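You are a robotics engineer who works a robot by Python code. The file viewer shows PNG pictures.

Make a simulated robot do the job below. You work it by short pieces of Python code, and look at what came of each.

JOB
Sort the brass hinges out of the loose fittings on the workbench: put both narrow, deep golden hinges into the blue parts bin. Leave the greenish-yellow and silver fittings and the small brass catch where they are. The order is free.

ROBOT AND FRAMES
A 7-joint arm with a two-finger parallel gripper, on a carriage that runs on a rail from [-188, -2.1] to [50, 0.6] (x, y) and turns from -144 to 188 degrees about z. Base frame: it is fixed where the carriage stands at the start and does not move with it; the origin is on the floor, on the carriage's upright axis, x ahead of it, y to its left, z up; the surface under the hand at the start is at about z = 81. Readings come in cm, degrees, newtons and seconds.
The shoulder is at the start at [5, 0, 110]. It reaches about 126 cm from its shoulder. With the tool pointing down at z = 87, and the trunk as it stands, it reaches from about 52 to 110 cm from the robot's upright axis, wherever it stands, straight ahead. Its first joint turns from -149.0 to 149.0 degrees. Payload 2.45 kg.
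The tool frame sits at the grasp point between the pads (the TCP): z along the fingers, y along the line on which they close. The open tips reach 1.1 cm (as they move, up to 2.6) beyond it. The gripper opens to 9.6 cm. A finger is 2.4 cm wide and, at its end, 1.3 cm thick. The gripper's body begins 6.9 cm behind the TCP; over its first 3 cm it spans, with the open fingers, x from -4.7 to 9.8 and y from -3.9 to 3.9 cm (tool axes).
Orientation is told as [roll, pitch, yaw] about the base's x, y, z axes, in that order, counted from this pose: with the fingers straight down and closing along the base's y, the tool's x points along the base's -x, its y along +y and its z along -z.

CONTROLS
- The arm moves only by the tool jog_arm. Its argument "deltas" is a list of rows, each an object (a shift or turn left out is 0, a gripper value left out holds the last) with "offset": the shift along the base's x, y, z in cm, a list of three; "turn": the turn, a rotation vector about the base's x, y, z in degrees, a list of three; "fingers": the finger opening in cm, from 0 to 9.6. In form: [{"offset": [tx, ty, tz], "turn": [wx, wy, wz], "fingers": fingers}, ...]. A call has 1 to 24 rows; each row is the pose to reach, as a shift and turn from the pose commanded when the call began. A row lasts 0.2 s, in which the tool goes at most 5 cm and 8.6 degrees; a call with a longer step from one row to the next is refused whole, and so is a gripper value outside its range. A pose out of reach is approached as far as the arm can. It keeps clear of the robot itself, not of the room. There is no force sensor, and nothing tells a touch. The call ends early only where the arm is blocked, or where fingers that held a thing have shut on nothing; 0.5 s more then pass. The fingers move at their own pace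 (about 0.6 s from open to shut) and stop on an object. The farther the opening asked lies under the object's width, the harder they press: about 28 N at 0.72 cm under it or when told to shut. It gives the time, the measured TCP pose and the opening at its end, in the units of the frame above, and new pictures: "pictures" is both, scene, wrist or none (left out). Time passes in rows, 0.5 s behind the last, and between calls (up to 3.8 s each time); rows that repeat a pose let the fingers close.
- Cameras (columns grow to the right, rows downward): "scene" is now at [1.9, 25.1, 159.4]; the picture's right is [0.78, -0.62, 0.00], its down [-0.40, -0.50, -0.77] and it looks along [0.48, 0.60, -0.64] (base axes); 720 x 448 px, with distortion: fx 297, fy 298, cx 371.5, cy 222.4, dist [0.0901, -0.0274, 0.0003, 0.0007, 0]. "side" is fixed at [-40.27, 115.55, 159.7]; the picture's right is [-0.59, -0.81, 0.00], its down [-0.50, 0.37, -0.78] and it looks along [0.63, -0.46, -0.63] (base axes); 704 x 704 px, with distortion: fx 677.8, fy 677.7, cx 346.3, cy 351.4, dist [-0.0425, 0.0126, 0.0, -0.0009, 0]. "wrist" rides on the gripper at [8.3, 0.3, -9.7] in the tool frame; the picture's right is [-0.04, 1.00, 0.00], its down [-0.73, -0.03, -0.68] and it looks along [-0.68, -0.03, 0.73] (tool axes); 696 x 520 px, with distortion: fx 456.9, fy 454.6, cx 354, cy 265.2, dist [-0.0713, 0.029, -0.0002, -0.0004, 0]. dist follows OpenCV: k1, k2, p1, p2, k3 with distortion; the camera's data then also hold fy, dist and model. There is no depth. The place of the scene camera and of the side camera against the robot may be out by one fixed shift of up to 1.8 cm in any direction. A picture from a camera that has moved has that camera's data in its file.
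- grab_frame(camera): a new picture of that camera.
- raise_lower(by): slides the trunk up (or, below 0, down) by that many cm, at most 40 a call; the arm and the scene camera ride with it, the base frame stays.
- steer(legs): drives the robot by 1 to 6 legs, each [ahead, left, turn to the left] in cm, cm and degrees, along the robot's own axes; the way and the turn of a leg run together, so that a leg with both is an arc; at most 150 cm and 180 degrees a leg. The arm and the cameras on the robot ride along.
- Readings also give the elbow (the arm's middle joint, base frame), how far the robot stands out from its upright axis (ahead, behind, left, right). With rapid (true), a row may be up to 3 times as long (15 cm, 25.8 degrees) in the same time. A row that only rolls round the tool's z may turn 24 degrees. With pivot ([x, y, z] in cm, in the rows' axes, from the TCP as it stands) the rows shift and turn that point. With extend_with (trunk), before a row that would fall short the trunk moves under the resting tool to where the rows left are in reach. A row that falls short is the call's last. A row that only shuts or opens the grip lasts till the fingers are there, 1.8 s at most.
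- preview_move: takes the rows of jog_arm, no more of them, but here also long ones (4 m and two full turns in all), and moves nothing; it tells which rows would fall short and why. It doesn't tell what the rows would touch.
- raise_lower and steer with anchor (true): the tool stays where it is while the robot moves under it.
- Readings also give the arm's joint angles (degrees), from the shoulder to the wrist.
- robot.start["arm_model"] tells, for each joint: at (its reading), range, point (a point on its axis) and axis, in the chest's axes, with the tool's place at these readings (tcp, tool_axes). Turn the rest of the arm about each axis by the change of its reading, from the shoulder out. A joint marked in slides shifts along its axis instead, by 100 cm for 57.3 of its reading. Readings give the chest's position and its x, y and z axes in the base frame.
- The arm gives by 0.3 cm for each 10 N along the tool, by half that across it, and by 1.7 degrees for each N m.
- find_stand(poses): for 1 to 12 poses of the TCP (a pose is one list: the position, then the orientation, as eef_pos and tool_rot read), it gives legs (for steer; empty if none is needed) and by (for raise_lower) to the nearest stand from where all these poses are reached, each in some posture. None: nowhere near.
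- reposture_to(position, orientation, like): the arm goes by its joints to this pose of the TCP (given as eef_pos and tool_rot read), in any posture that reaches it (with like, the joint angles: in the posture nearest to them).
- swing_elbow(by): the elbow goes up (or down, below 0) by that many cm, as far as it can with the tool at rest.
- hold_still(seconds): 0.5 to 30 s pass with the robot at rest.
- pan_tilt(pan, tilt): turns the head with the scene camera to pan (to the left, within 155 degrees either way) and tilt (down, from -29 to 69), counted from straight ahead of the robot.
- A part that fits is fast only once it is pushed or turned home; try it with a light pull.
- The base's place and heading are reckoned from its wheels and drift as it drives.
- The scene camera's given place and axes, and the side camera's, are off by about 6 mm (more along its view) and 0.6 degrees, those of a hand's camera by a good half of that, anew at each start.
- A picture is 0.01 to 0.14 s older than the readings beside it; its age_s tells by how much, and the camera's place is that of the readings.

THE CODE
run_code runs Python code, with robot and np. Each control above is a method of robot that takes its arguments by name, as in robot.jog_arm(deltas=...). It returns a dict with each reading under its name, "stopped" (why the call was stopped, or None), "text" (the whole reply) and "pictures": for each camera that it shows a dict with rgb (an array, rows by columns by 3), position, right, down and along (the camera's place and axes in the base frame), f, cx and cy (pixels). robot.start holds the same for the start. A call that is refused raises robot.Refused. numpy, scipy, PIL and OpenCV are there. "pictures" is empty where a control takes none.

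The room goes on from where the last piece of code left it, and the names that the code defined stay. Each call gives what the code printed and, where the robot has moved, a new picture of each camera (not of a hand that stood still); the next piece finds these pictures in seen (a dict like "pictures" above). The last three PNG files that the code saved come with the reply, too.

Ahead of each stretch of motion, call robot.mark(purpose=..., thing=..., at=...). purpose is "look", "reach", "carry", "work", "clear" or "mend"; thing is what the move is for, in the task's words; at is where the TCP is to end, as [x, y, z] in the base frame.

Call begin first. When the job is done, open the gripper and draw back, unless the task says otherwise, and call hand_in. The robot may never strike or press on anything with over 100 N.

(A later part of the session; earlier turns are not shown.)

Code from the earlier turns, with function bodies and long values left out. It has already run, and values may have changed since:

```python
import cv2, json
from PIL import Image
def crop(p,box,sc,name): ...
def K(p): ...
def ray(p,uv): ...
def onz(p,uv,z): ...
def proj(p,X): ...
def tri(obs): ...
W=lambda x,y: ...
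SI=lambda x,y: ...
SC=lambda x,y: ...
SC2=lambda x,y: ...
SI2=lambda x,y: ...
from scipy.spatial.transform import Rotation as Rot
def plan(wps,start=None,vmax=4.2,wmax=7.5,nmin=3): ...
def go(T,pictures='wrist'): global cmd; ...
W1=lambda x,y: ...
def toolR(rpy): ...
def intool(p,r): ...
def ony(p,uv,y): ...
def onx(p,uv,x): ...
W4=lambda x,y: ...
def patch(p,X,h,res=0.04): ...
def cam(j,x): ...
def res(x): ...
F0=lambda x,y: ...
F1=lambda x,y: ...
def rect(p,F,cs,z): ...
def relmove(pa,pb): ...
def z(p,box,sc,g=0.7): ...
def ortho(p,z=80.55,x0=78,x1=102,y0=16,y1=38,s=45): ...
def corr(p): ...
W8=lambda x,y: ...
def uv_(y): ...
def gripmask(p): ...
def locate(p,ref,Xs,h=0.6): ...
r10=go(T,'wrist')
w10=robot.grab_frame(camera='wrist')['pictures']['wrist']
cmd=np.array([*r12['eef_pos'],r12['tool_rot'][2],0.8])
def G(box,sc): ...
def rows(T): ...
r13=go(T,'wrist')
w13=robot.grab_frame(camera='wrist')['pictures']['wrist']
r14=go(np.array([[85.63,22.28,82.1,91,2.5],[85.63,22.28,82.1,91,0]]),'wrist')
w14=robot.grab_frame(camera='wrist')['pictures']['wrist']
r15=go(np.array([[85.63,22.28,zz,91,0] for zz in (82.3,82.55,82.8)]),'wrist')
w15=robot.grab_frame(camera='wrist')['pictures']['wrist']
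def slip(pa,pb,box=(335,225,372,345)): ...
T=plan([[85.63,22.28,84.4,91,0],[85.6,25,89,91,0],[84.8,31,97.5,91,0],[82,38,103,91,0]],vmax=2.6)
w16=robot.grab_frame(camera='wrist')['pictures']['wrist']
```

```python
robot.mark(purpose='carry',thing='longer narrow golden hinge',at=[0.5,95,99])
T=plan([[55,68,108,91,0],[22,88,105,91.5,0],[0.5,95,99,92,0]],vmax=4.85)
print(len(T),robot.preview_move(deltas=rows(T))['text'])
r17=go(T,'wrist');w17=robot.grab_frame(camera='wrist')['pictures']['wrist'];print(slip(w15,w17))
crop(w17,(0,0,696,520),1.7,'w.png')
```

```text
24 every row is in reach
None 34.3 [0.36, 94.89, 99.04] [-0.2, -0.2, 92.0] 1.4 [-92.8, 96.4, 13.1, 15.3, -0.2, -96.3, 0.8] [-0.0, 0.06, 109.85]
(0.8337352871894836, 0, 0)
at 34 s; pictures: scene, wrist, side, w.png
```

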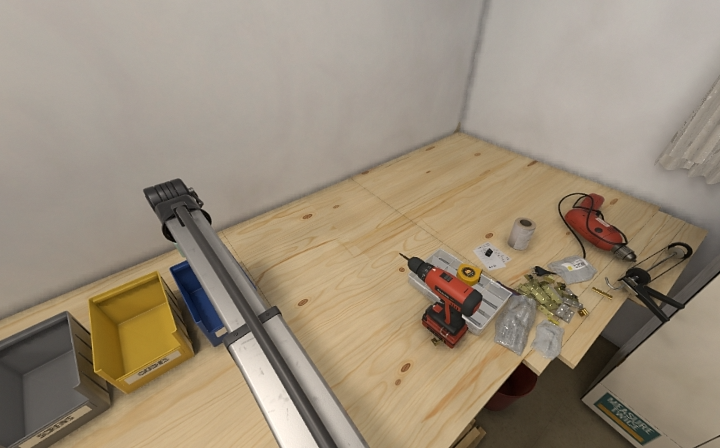

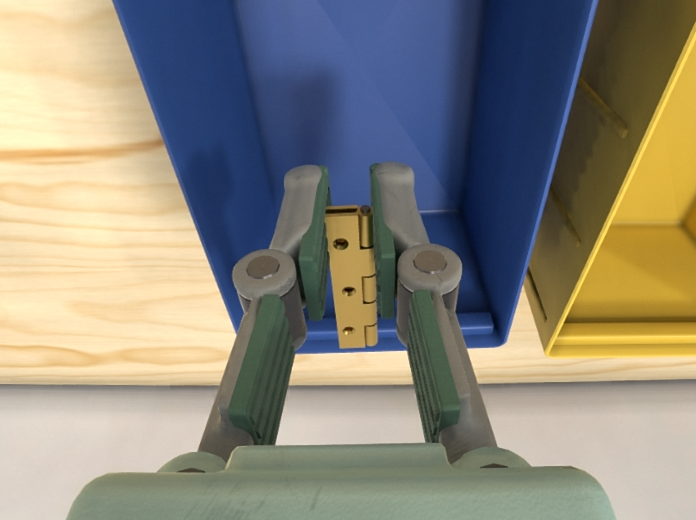

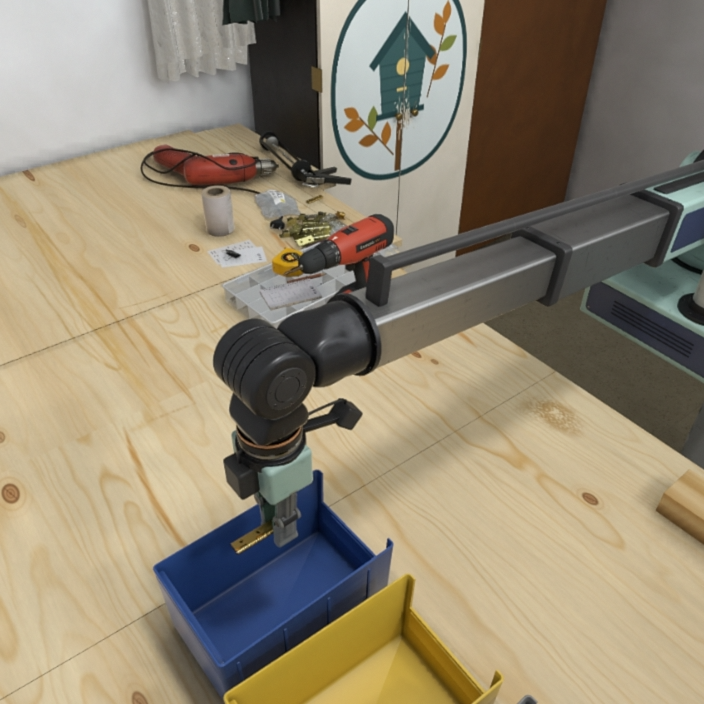

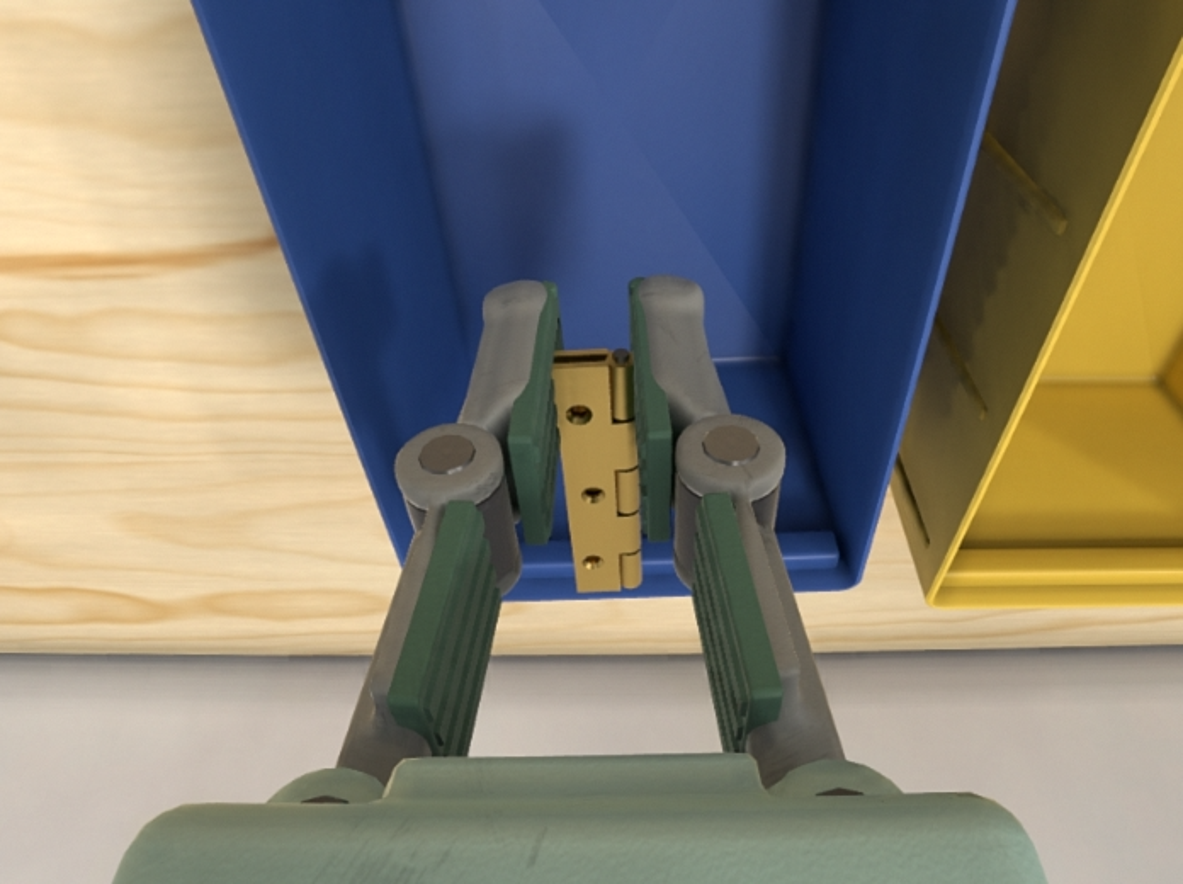

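```python
c17=corr(w17);F=G((0,0),1.7)
for zz in (92.6,93.1):
    print(zz,[onz(c17,F(*b),zz) for b in [(192,0),(400,560),(1015,0),(860,588),(510,601),(800,535)]])
for zz in (80.8,81.3,81.8): print(zz,[onz(c17,F(*b),zz) for b in [(783,358),(400,0),(465,340),(825,0)]])
sd=seen['side'];E=np.array(r17['eef_pos'])
print(proj(sd,E+[0,0,-2.6]),proj(sd,w17['position']),proj(sd,E+[0,5.9,-0.7]))
crop(sd,(200,380,400,580),5,'si.png')
```

```text
92.6 [array([ 8.25, 90.02, 92.6 ]), array([  7.32, 106.56,  92.6 ]), array([-7.15, 90.11, 92.6 ]), array([ -8.11, 108.1 ,  92.6 ]), array([  3.9 , 108.79,  92.6 ]), array([ -5.57, 105.31,  92.6 ])]
93.1 [array([ 8.01, 89.92, 93.1 ]), array([  7.11, 105.94,  93.1 ]), array([-6.91, 90.  , 93.1 ]), array([ -7.84, 107.44,  93.1 ]), array([  3.79, 108.11,  93.1 ]), array([ -5.38, 104.73,  93.1 ])]
80.8 [array([ -7.23, 107.02,  80.8 ]), array([ 7.18, 92.63, 80.8 ]), array([  6.7 , 106.02,  80.8 ]), array([-6.54, 92.69, 80.8 ])]
81.3 [array([ -7.1 , 106.66,  81.3 ]), array([ 7.06, 92.52, 81.3 ]), array([  6.59, 105.67,  81.3 ]), array([-6.41, 92.58, 81.3 ])]
81.8 [array([ -6.96, 106.29,  81.8 ]), array([ 6.94, 92.41, 81.8 ]), array([  6.48, 105.33,  81.8 ]), array([-6.29, 92.48, 81.8 ])]
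[[278.99 542.66]] [[338.28 433.23]] [[230.04 559.75]]
at 34 s; pictures: si.png
```

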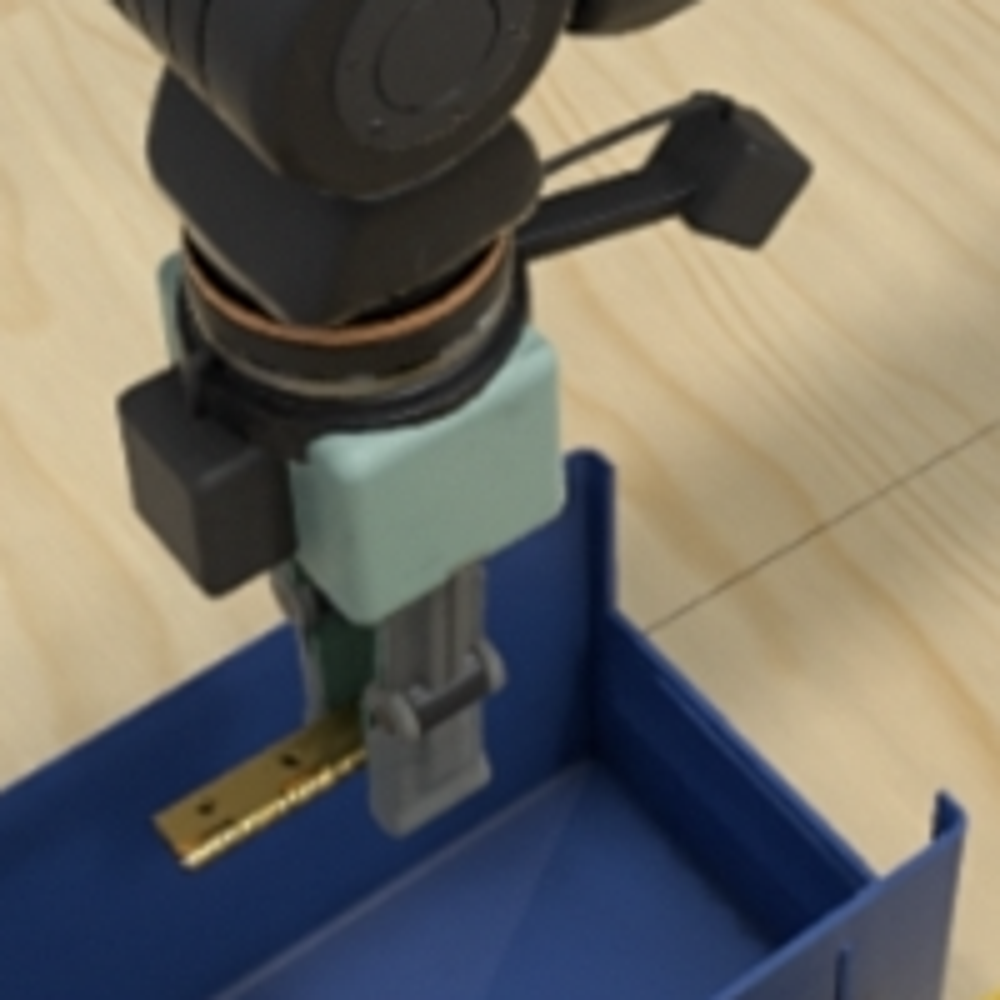

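```python
cmd=np.r_[cmd,0.0]   # last entry: lean about base x
def RR(q): return Rot.from_euler('x',q[5],degrees=True)*Rot.from_euler('z',q[3],degrees=True)
def rows(T):
    out=[];last=cmd[4]
    for q in T:
        d={'offset':[float(x) for x in q[:3]-cmd[:3]],'turn':[float(x) for x in np.degrees((RR(q)*RR(cmd).inv()).as_rotvec())]}
        if abs(q[4]-last)>1e-6: d['fingers']=float(np.clip(q[4],0,9.6));last=q[4]
        out.append(d)
    return out
robot.mark(purpose='carry',thing='longer narrow golden hinge',at=[-1.1,94.6,84.6])
T=plan([[-0.8,94.7,91,92,0,-9],[-1.1,94.6,84.6,92,0,-15]],vmax=2.5)
print(len(T),robot.preview_move(deltas=rows(T))['text'])
r18=go(T,'wrist');print(r18['chest axes'])
```

```text
9 every row is in reach
None 36.6 [-1.12, 94.59, 84.69] [0.3, 14.9, 91.9] 1.4 [-93.6, 87.5, 14.5, 16.6, 0.7, -102.4, 1.7] [-0.0, 0.06, 109.85]
[[1.0, 0.0, 0.0], [0.0, 1.0, 0.0], [0.0, 0.0, 1.0]]
at 37 s; pictures: scene, wrist, side
```

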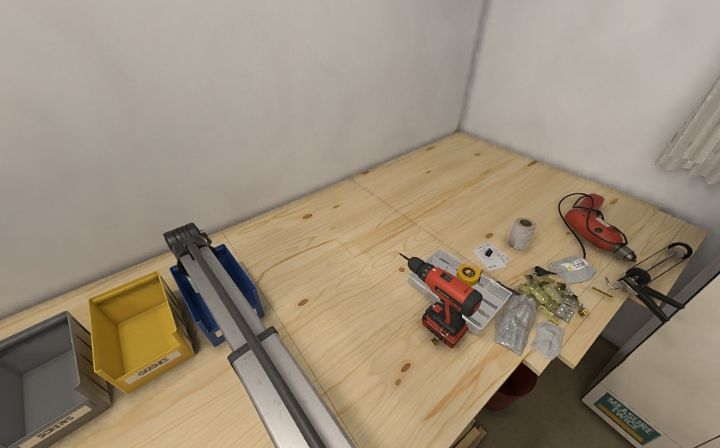

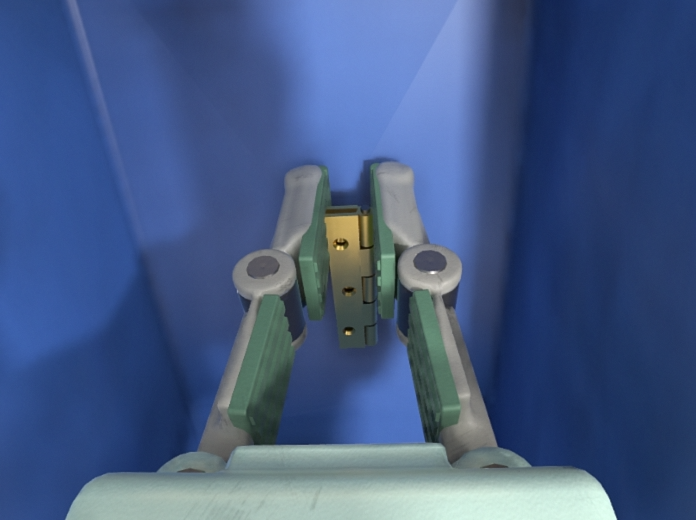

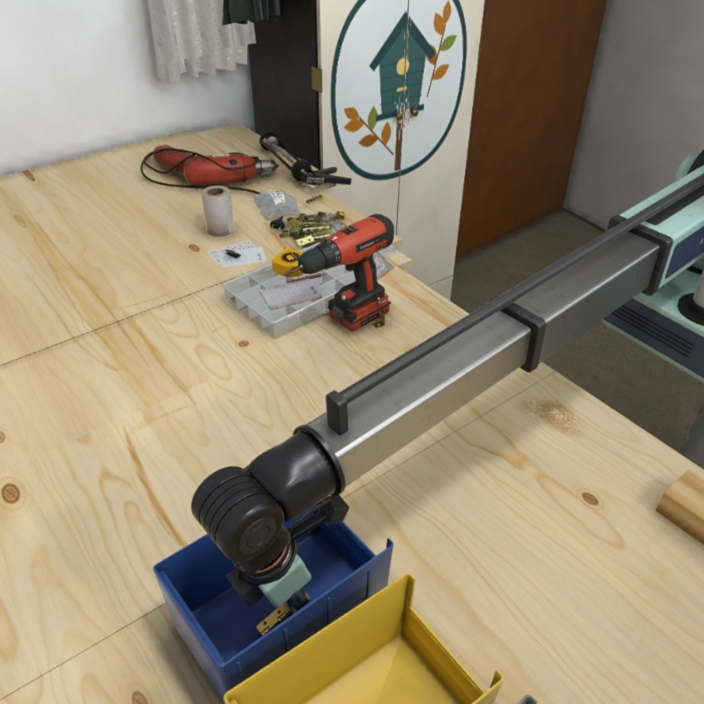

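```python
robot.mark(purpose='clear',thing='longer narrow golden hinge',at=[20,88,105])
T=plan([[-0.9,94.8,92,92,2.8,-9],[0.5,94.4,99.5,90,2.8,-2],[8,92,103.5,85,3.2,0],[20,88,105,77,3.8,0]],start=[*cmd[:4],2.8,cmd[5]])
T=np.vstack([[*cmd[:4],2.8,cmd[5]],T]);print(len(T))
r19=go(T,'scene')
crop(robot.grab_frame(camera='side')['pictures']['side'],(130,450,420,704),3.4,'si.png')
```

```text
13
None 40.1 [20.1, 87.95, 104.99] [-0.1, -0.1, 77.1] 3.69 [-80.3, 100.6, 11.8, 13.7, -0.2, -100.5, 3.1] [-0.0, 0.06, 109.85]
at 40 s; pictures: scene, wrist, side, si.png
```

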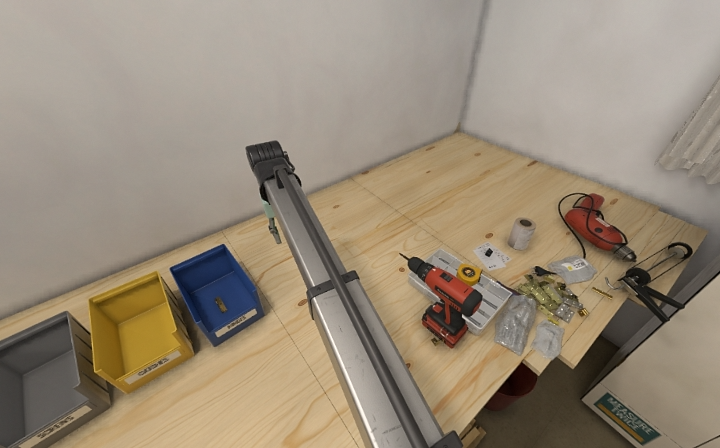

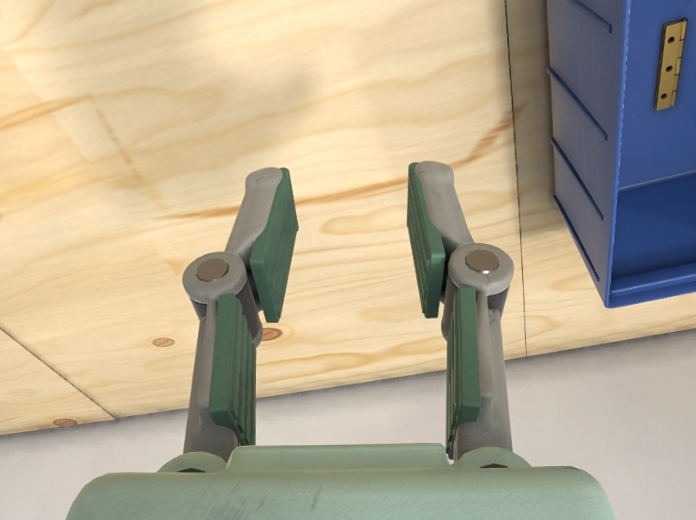

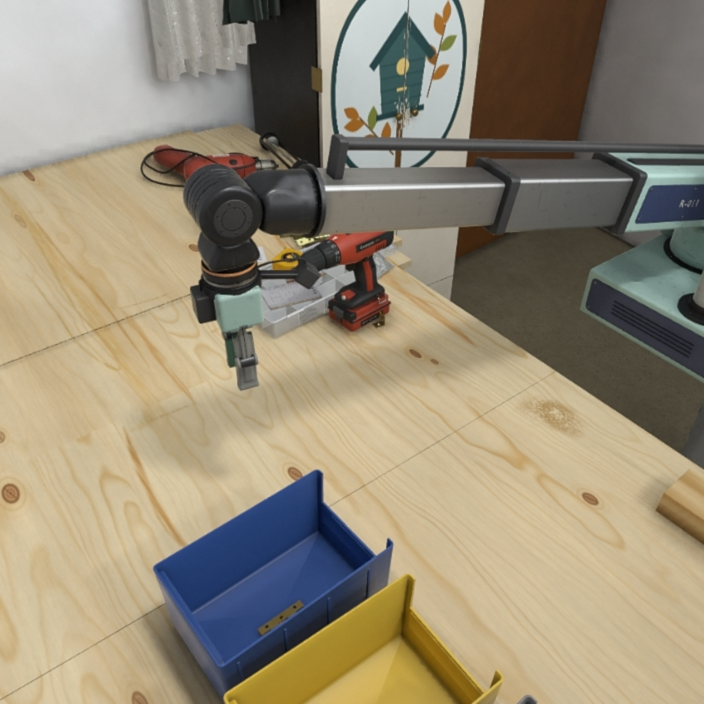

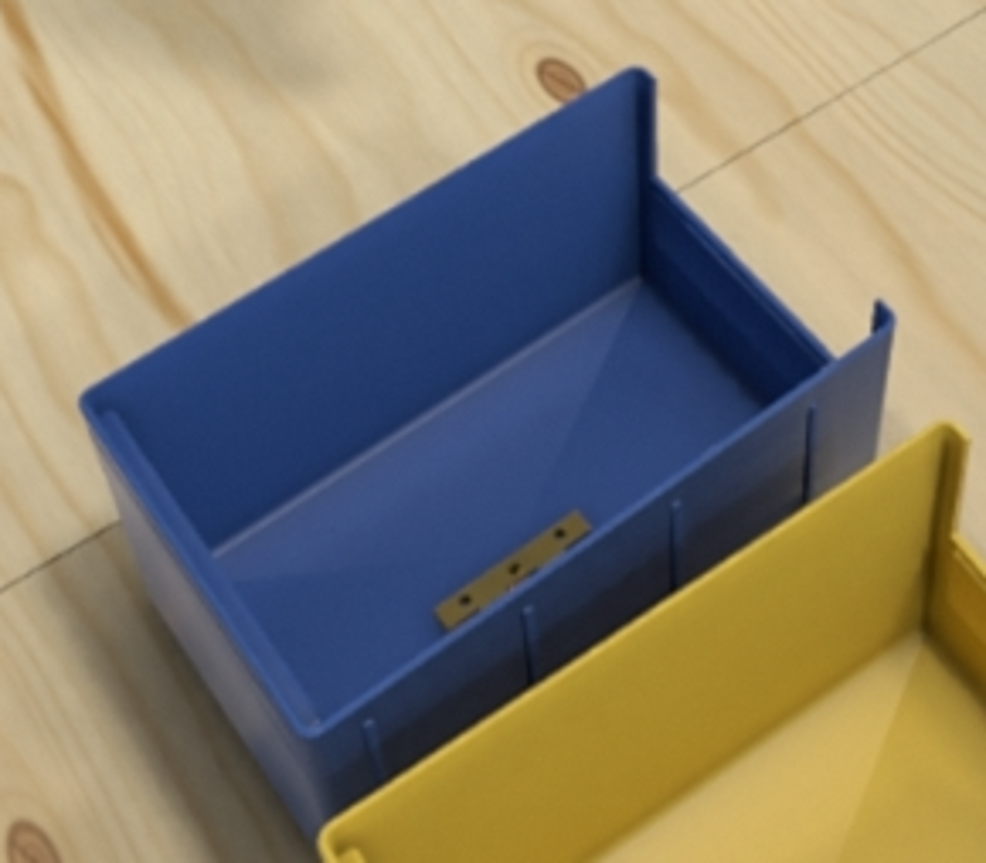

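```python
robot.mark(purpose='reach',thing='shorter narrow golden hinge',at=[90.4,28.6,88])
T=plan([[55,68,108,52,5,0],[83,38,100,18,6.4,0],[89.3,29.8,92.5,9,6.4,0],[90.4,28.6,88,7.3,6.4,0]],vmax=4.75)
print(len(T),robot.preview_move(deltas=rows(T))['text'])
r20=go(T,'wrist');w20=robot.grab_frame(camera='wrist')['pictures']['wrist']
crop(w20,(190,50,510,330),3.4,'w.png');ortho(corr(w20),z=80.95).save('o.png');print(w20['position'])
```

```text
24 every row is in reach
None 45.5 [90.48, 28.55, 88.11] [-0.1, 0.0, 7.4] 6.26 [-18.5, 89.8, 11.9, 13.4, -0.1, -89.9, 11.1] [-0.0, 0.06, 109.85]
[82.24 27.89 97.68]
at 46 s; pictures: scene, wrist, side, w.png, o.png
```

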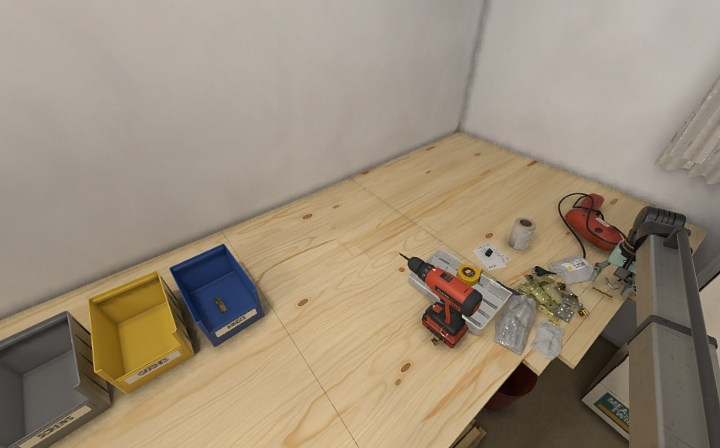

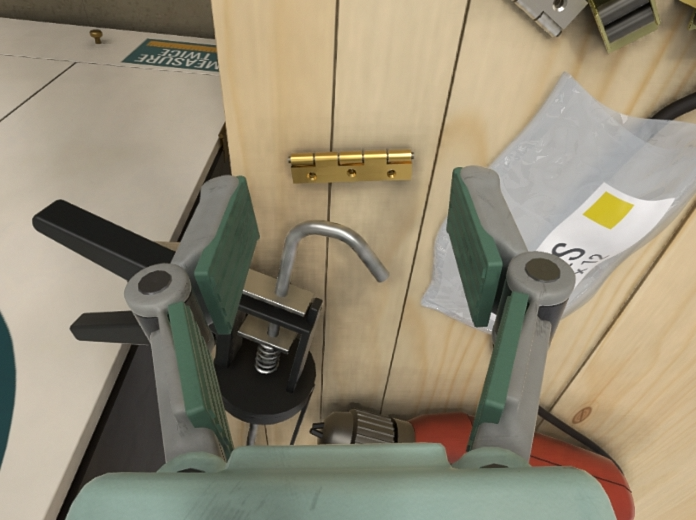

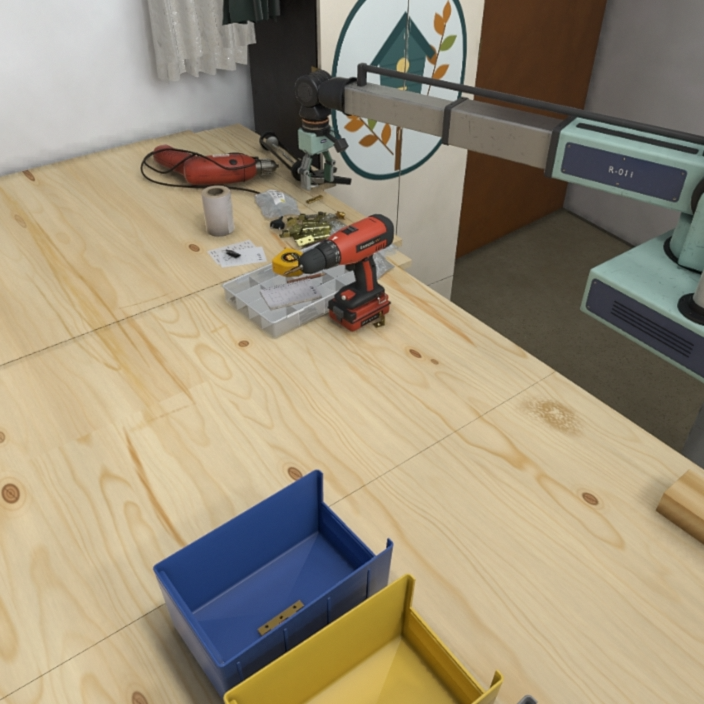

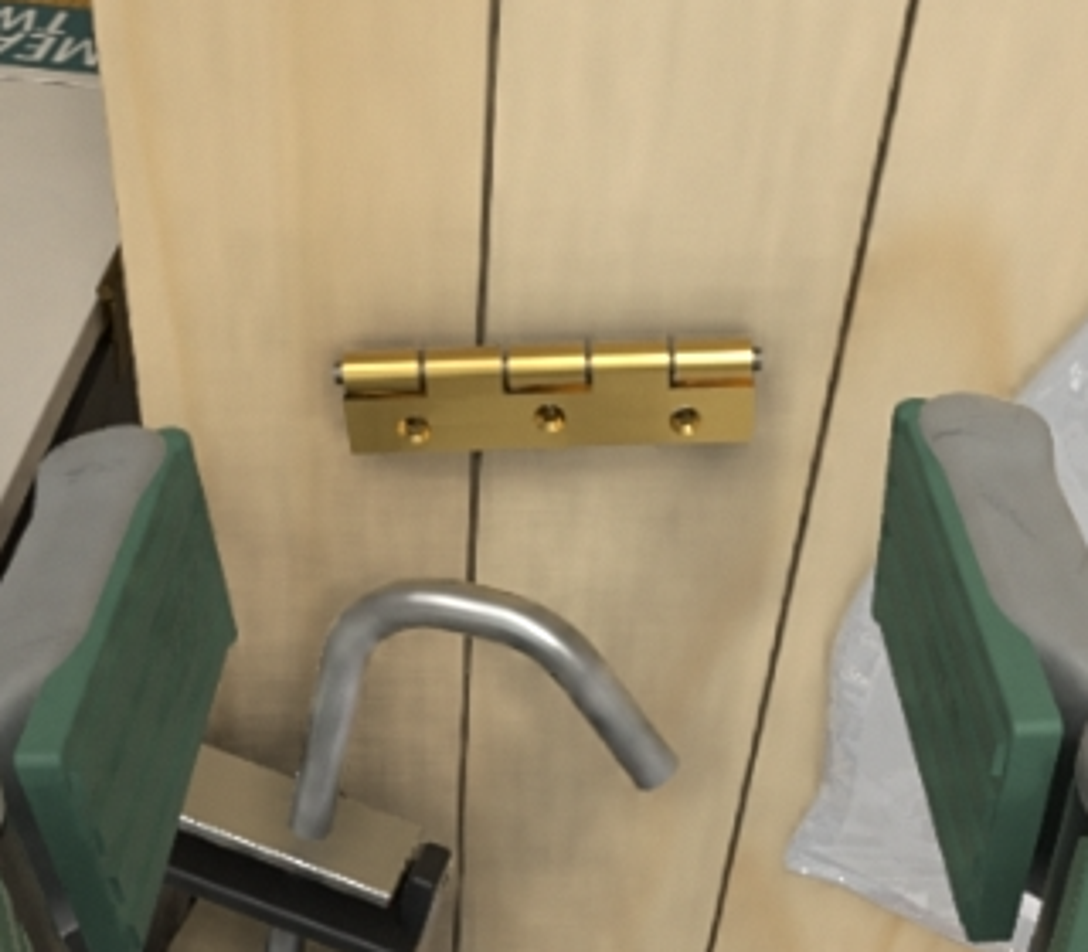

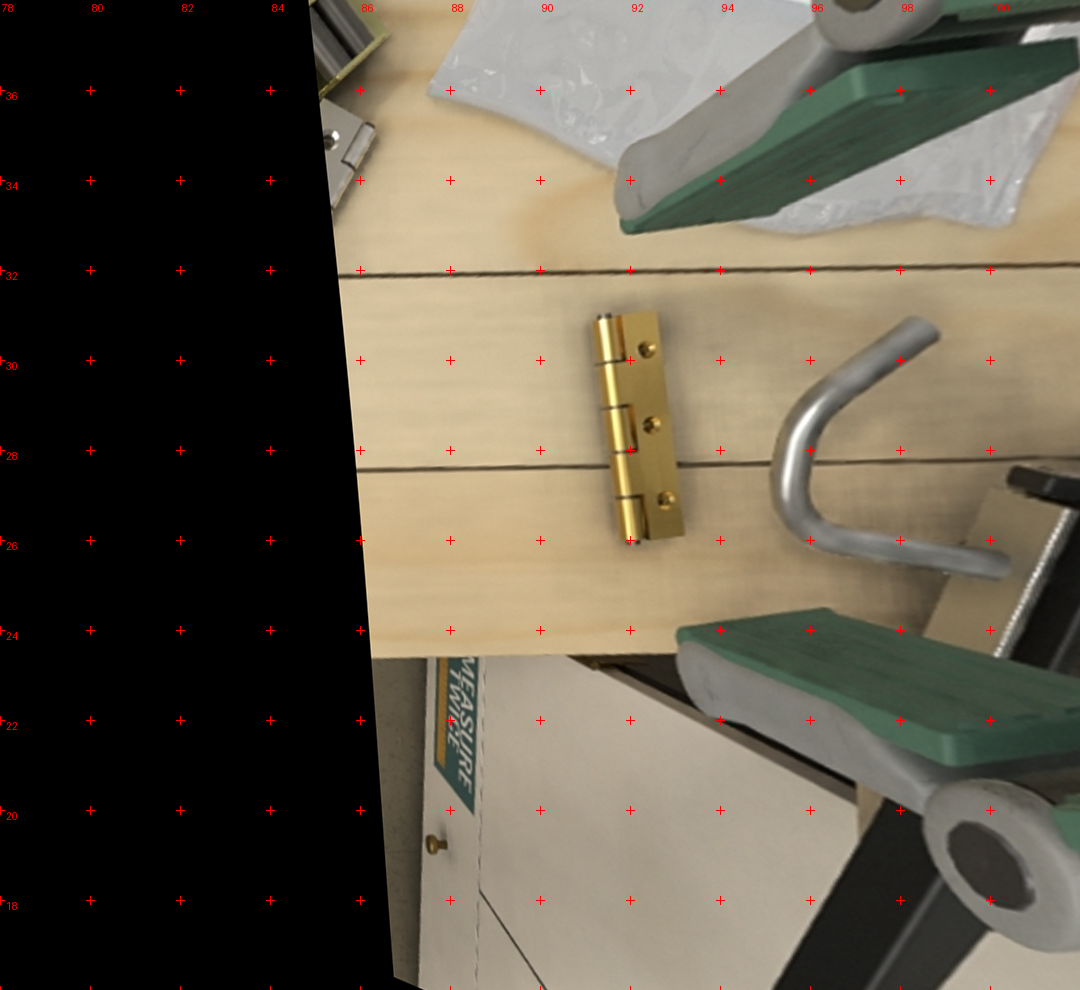

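```python
robot.mark(purpose='reach',thing='shorter narrow golden hinge',at=[91.22,28.63,83.33])
T=plan([[91.15,28.62,85,7.5,6.4,0],[91.22,28.63,83.33,7.5,6.4,0]],vmax=1.8)
r21=go(T,'wrist');w21=robot.grab_frame(camera='wrist')['pictures']['wrist'];print(r21['chest axes'],w21['position'])
crop(w21,(190,100,510,380),3.4,'w.png')
```

```text
None 47.0 [91.24, 28.59, 83.32] [-0.1, 0.0, 7.5] 6.26 [-18.4, 86.9, 12.2, 13.6, -0.1, -86.9, 11.0] [-0.0, 0.06, 109.85]
[[1.0, 0.0, 0.0], [0.0, 1.0, 0.0], [0.0, 0.0, 1.0]] [82.91 27.91 92.96]
at 47 s; pictures: scene, wrist, side, w.png
```

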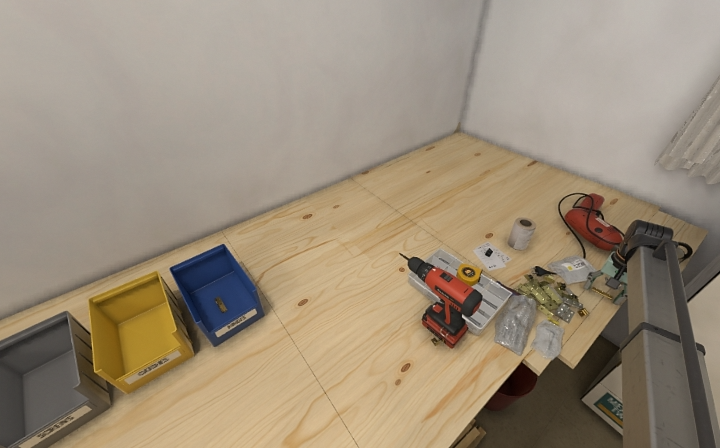

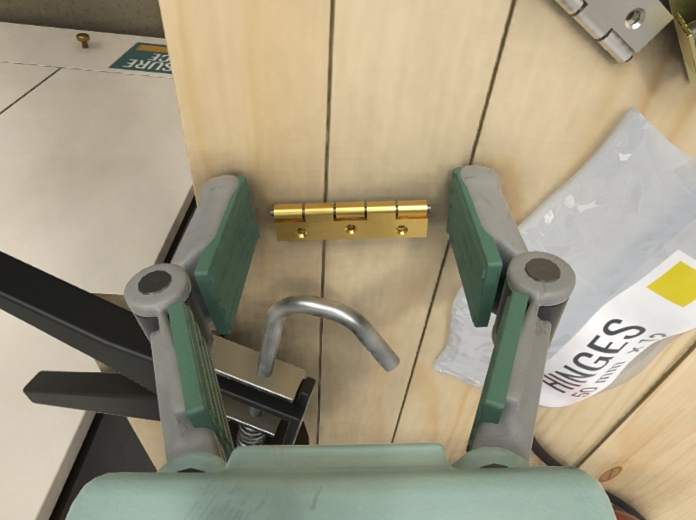

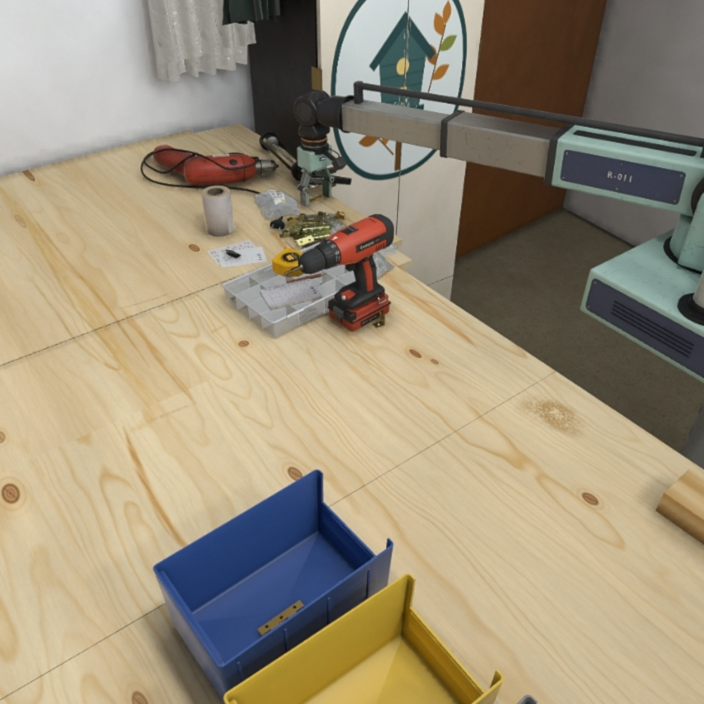

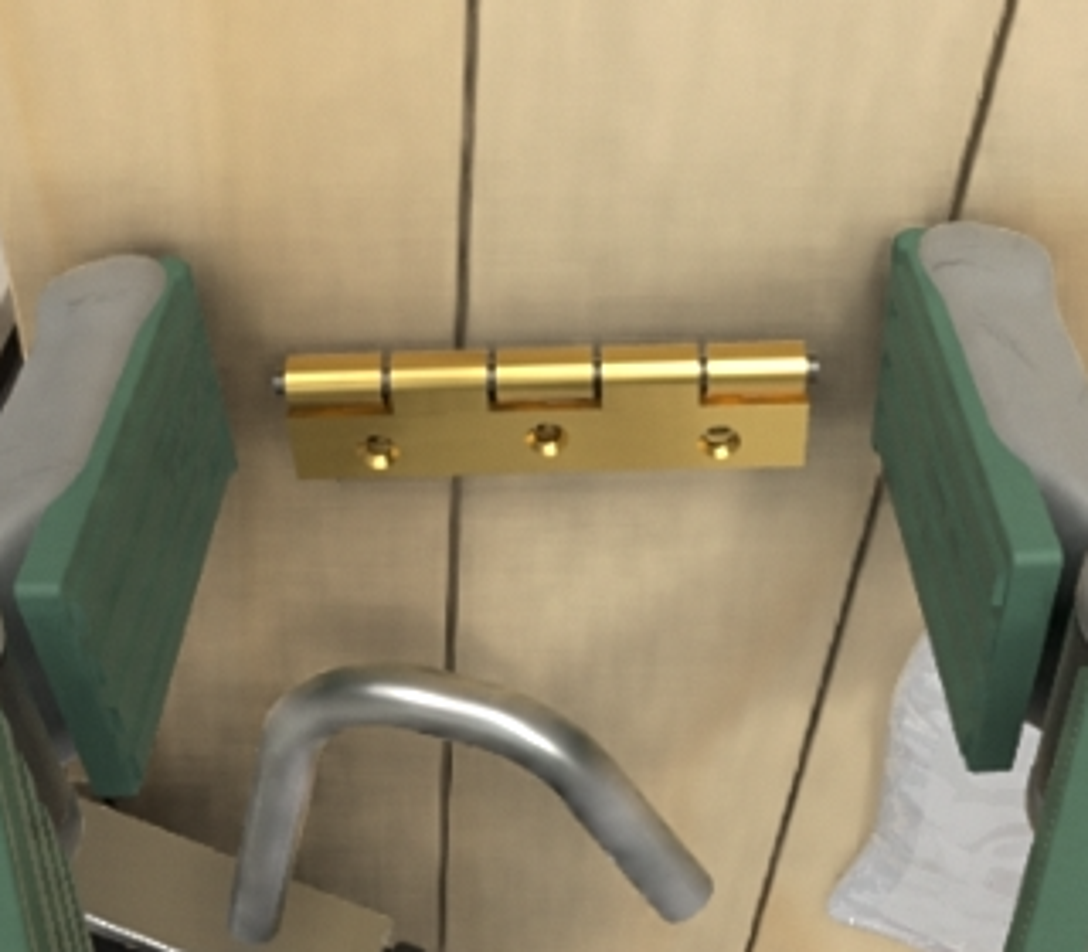

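```python
robot.mark(purpose='work',thing='shorter narrow golden hinge',at=[86,24.3,83.36])
T=plan([[89.7,28.1,83.36,6,4.75,0],[87.2,25.9,83.36,2,4.75,0],[86,24.3,83.36,1,4.75,0]],start=[*cmd[:4],4.75,0],vmax=0.9)
T=np.vstack([[*cmd[:4],4.75,0],T]);print(len(T))
r22=go(T,'wrist');w22=robot.grab_frame(camera='wrist')['pictures']['wrist'];print(r22['chest axes'],w22['position'])
crop(w22,(190,100,510,380),3.4,'w.png')
```

```text
12
None 50.3 [85.84, 24.36, 83.5] [-0.1, -0.1, 1.2] 5.0 [-16.8, 86.7, 10.4, 11.8, -0.1, -86.8, 15.6] [-0.0, 0.06, 109.85]
[[1.0, 0.0, 0.0], [0.0, 1.0, 0.0], [0.0, 0.0, 1.0]] [77.77 24.5  93.04]
at 50 s; pictures: scene, wrist, side, w.png
```

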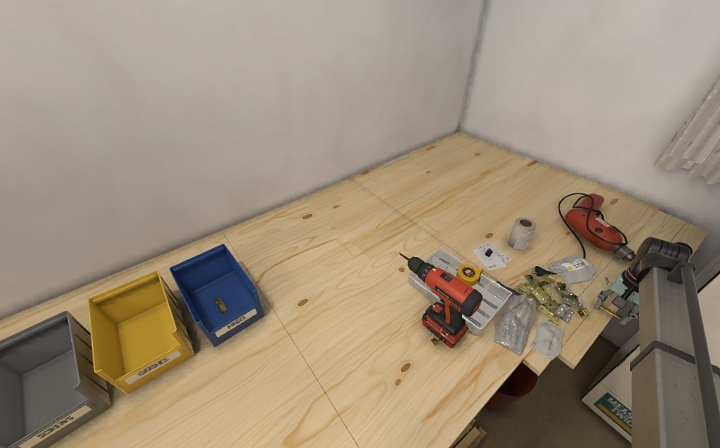

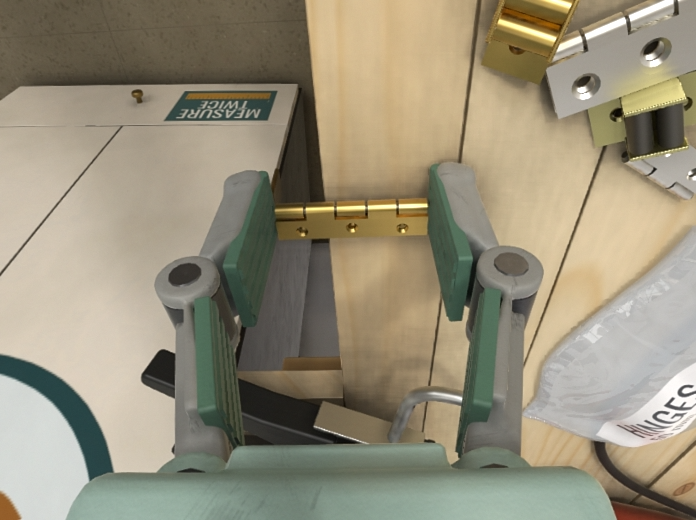

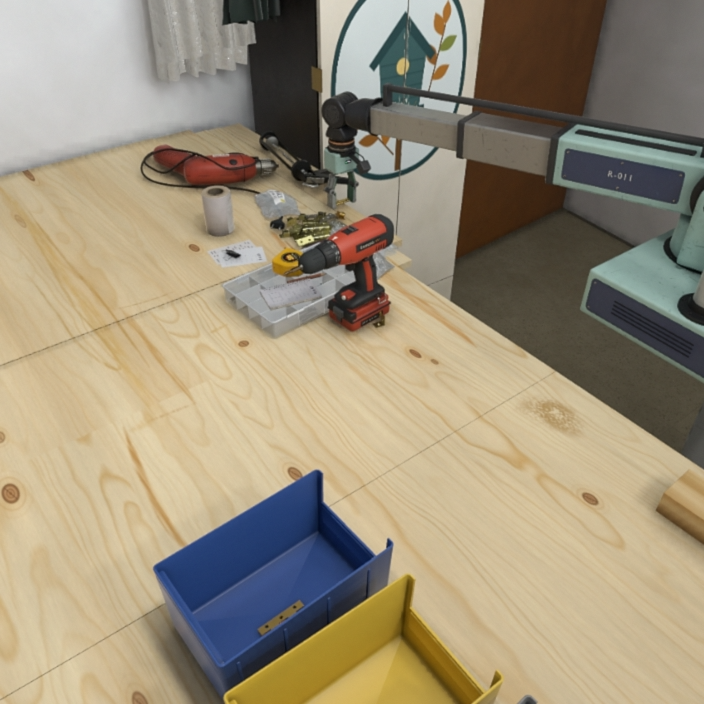

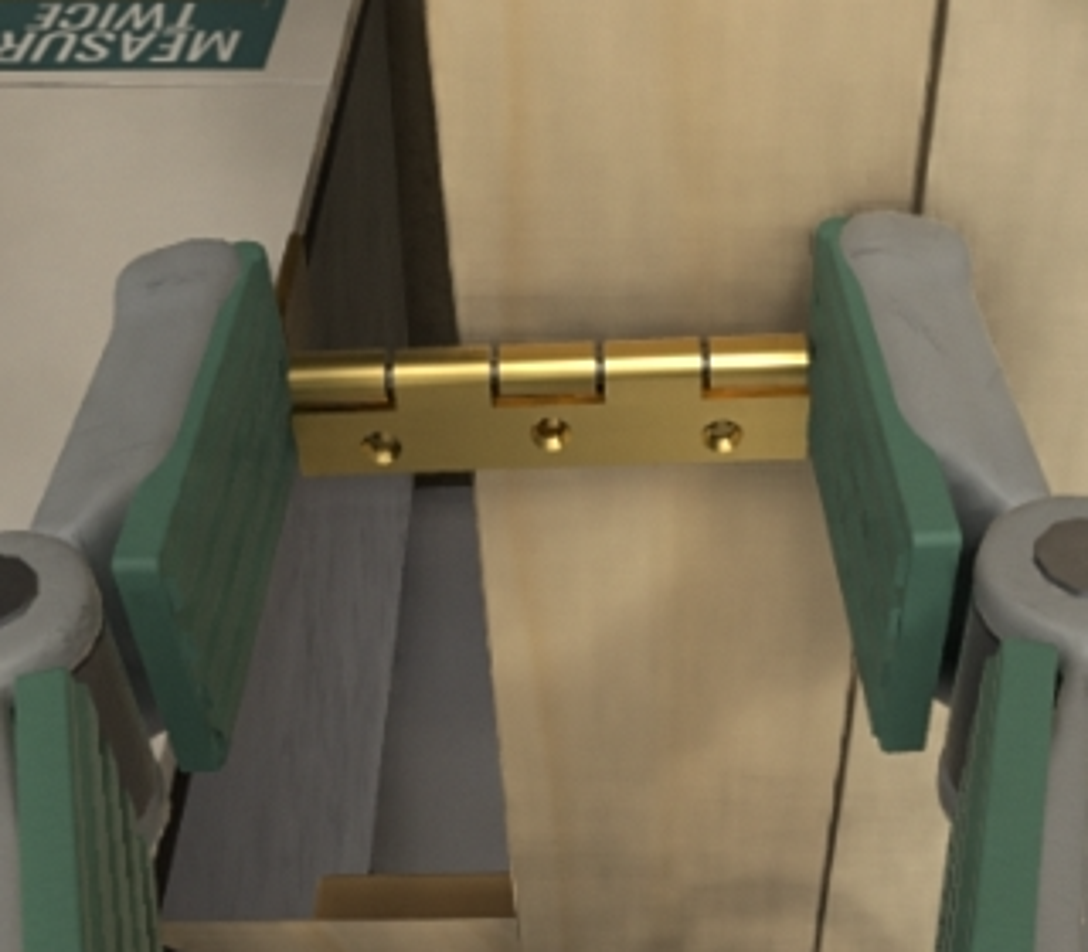

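```python
robot.mark(purpose='reach',thing='shorter narrow golden hinge',at=[86.72,22.15,84.6])
go(np.array([[*cmd[:4],6.0,0]]),None)
T=plan([[86.05,24.2,84.8,5,6.0,0],[86.4,23.1,85.3,46,4.2,0],[86.72,22.15,84.6,91,2.8,0]],vmax=1.2,wmax=8.2)
print(T)
r23=go(T,'wrist');w23=robot.grab_frame(camera='wrist')['pictures']['wrist'];print(w23['position'])
crop(w23,(200,80,520,360),3.4,'w.png')
```

```text
None 50.9 [85.94, 24.27, 83.37] [-0.1, -0.1, 1.2] 5.98 [-16.8, 86.6, 10.4, 11.8, -0.1, -86.7, 15.6] [-0.0, 0.06, 109.85]
[[86.01 24.28 83.73  1.63  6.    0.  ]
 [86.03 24.24 84.46  3.25  6.    0.  ]
 [86.1  24.06 84.98 10.05  5.89  0.  ]
 [86.17 23.86 85.12 17.61  5.56  0.  ]
 [86.23 23.65 85.21 25.16  5.18  0.  ]
 [86.3  23.44 85.26 32.72  4.8   0.  ]
 [86.36 23.24 85.29 40.27  4.44  0.  ]
 [86.41 23.06 85.3  47.83  4.13  0.  ]
 [86.47 22.88 85.27 55.38  3.87  0.  ]
 [86.53 22.71 85.2  62.94  3.61  0.  ]
 [86.58 22.55 85.09 70.49  3.37  0.  ]
 [86.63 22.4  84.94 78.05  3.14  0.  ]
 [86.68 22.27 84.78 84.52  2.97  0.  ]
 [86.71 22.19 84.66 88.84  2.85  0.  ]
 [86.72 22.15 84.6  91.    2.8   0.  ]]
None 54.4 [86.72, 22.23, 84.61] [0.0, -0.1, 91.0] 2.92 [-15.1, 87.5, 10.4, 11.7, 0.1, -87.5, -75.8] [-0.0, 0.06, 109.85]
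[86.41 13.73 94.17]
at 54 s; pictures: scene, wrist, side, w.png
```

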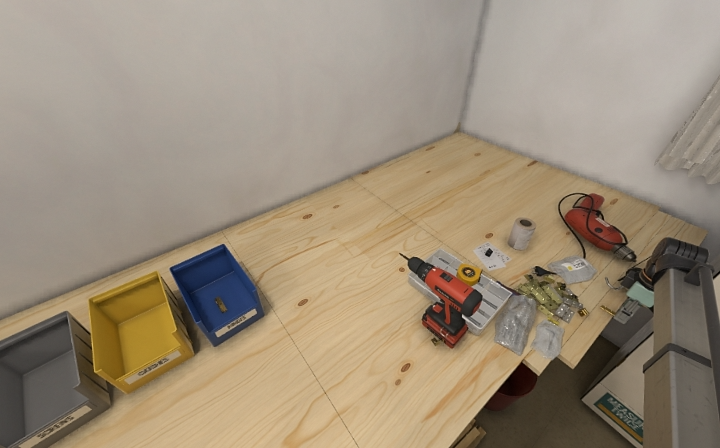

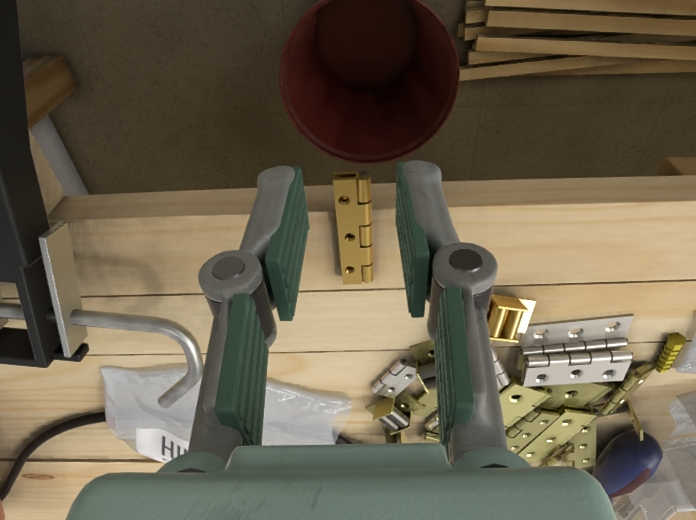

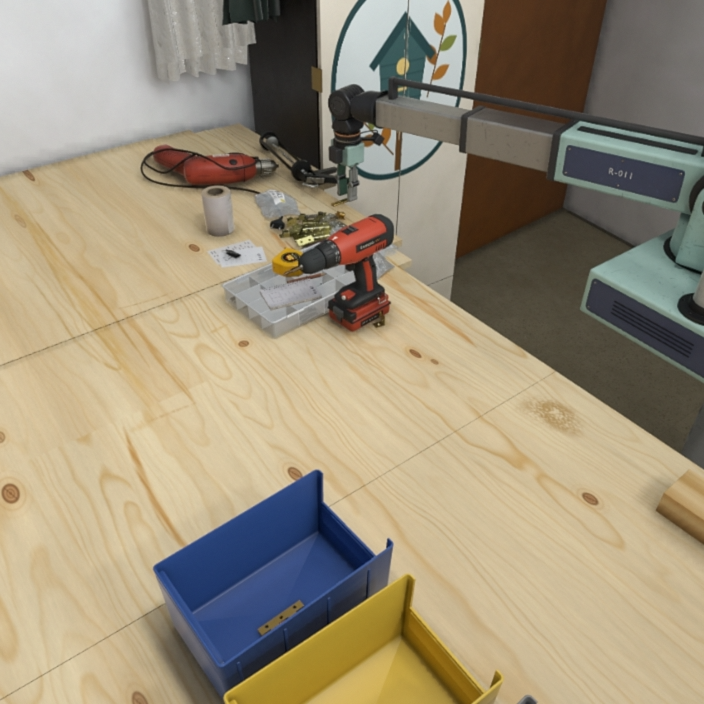

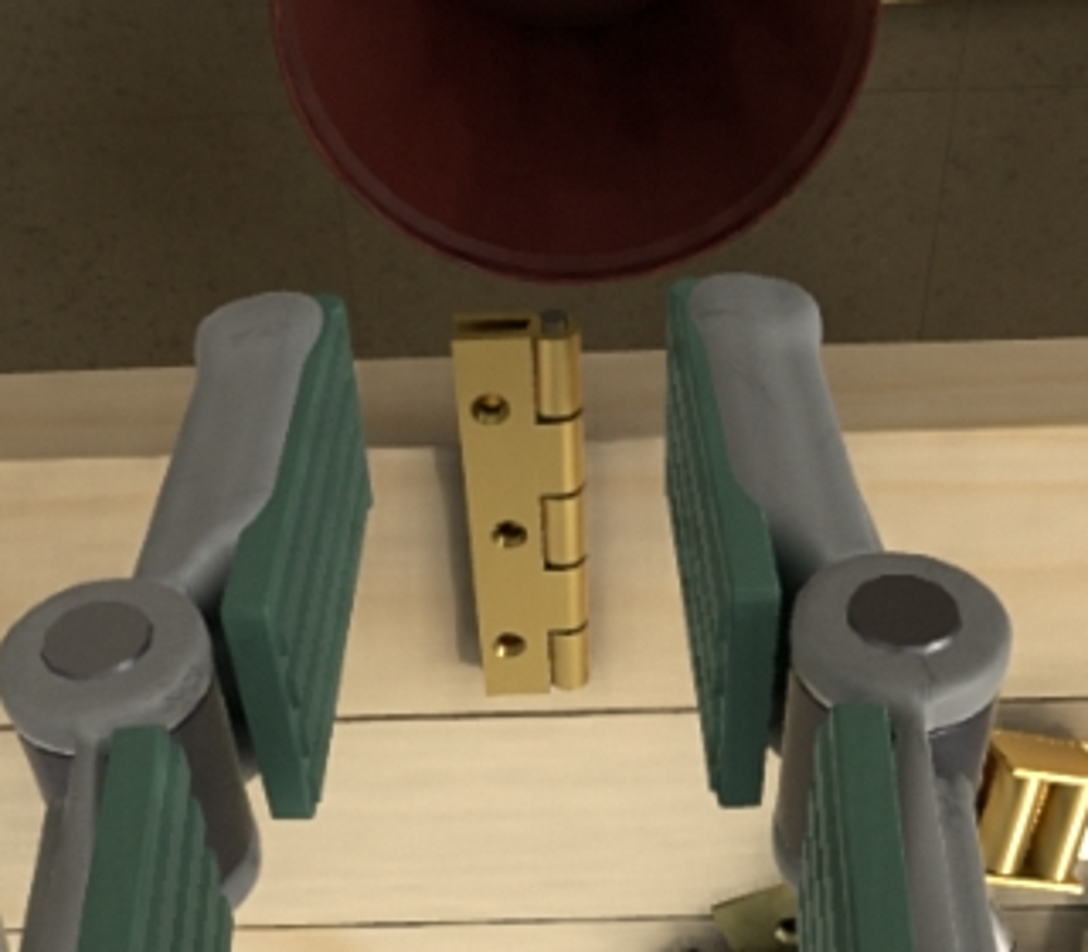

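```python
def rel(w,r,zc,pts):
    t=intool(w,r);t=dict(t);t['position']=np.array([8.3,0.3,-9.6])
    return [onz(t,uv,zc-zz) for uv,zz in pts]
F=G((200,80),3.4);F2=G((200,100),3.4)
print('A13',rel(w13,r13,82.07,[(F2(520,535),80.55),(F2(511,406),81),(F2(541,843),81)]))
print('A10',rel(w10,r10,83.6,[(F(520,513),80.55),(F(508,338),81),(F(536,790),81)]))
print('B',rel(w23,r23,84.6,[(F(520,442),80.55),(F(515,340),81),(F(538,690),81)]))
```

```text
A13 [array([-1.63, -0.13,  1.52]), array([ 0.26, -0.12,  1.07]), array([-5.92, -0.07,  1.07])]
A10 [array([-1.73, -0.13,  3.05]), array([ 0.67, -0.13,  2.6 ]), array([-5.58, -0.11,  2.6 ])]
B [array([-1.53, -0.16,  4.05]), array([ 0.04, -0.14,  3.6 ]), array([-4.87, -0.08,  3.6 ])]
at 54 s; pictures: none, as the robot has not moved
```

```python
robot.mark(purpose='reach',thing='shorter narrow golden hinge',at=[86.73,22.28,82.1])
r24=go(np.array([[86.73,22.15,84.0,91,2.8,0],[86.73,22.15,83.1,91,2.8,0],[86.73,22.2,82.4,91,2.8,0],[86.73,22.28,82.1,91,2.8,0]]),'wrist');print(r24['chest axes'])
if r24['stopped'] is None and abs(r24['eef_pos'][2]-82.1)<0.3:
    r25=go(np.array([[86.73,22.28,82.1,91,0,0]]),'wrist');w25=robot.grab_frame(camera='wrist')['pictures']['wrist']
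    if 1.1<r25['width']<1.45:
        robot.mark(purpose='carry',thing='shorter narrow golden hinge',at=[86.73,22.25,82.8])
        r26=go(np.array([[86.73,22.25,zz,91,0,0] for zz in (82.3,82.55,82.8)]),'wrist');w26=robot.grab_frame(camera='wrist')['pictures']['wrist']
        print(slip(w25,w26,(337,225,370,325)))
        Image.fromarray(np.hstack([z(p,(290,150,410,370),4,1) for p in (r24['pictures']['wrist'],w25,w26)])).save('a.png')
```

```text
None 55.6 [86.71, 22.29, 82.07] [0.0, -0.1, 90.9] 2.92 [-15.2, 85.8, 10.5, 11.8, 0.1, -85.8, -75.7] [-0.0, 0.05, 109.85]
[[1.0, -0.0001, 0.0], [0.0001, 1.0, 0.0001], [0.0, -0.0001, 1.0]]
None 56.6 [86.71, 22.3, 82.06] [0.0, -0.1, 90.9] 1.2 [-15.2, 85.8, 10.5, 11.8, 0.0, -85.8, -75.6] [-0.0, 0.06, 109.85]
None 57.6 [86.73, 22.28, 82.85] [0.0, 0.0, 90.9] 1.2 [-15.2, 86.3, 10.5, 11.8, 0.0, -86.3, -75.7] [-0.0, 0.06, 109.85]
(0.940409779548645, 0, 0)
at 58 s; pictures: scene, wrist, side, a.png
```

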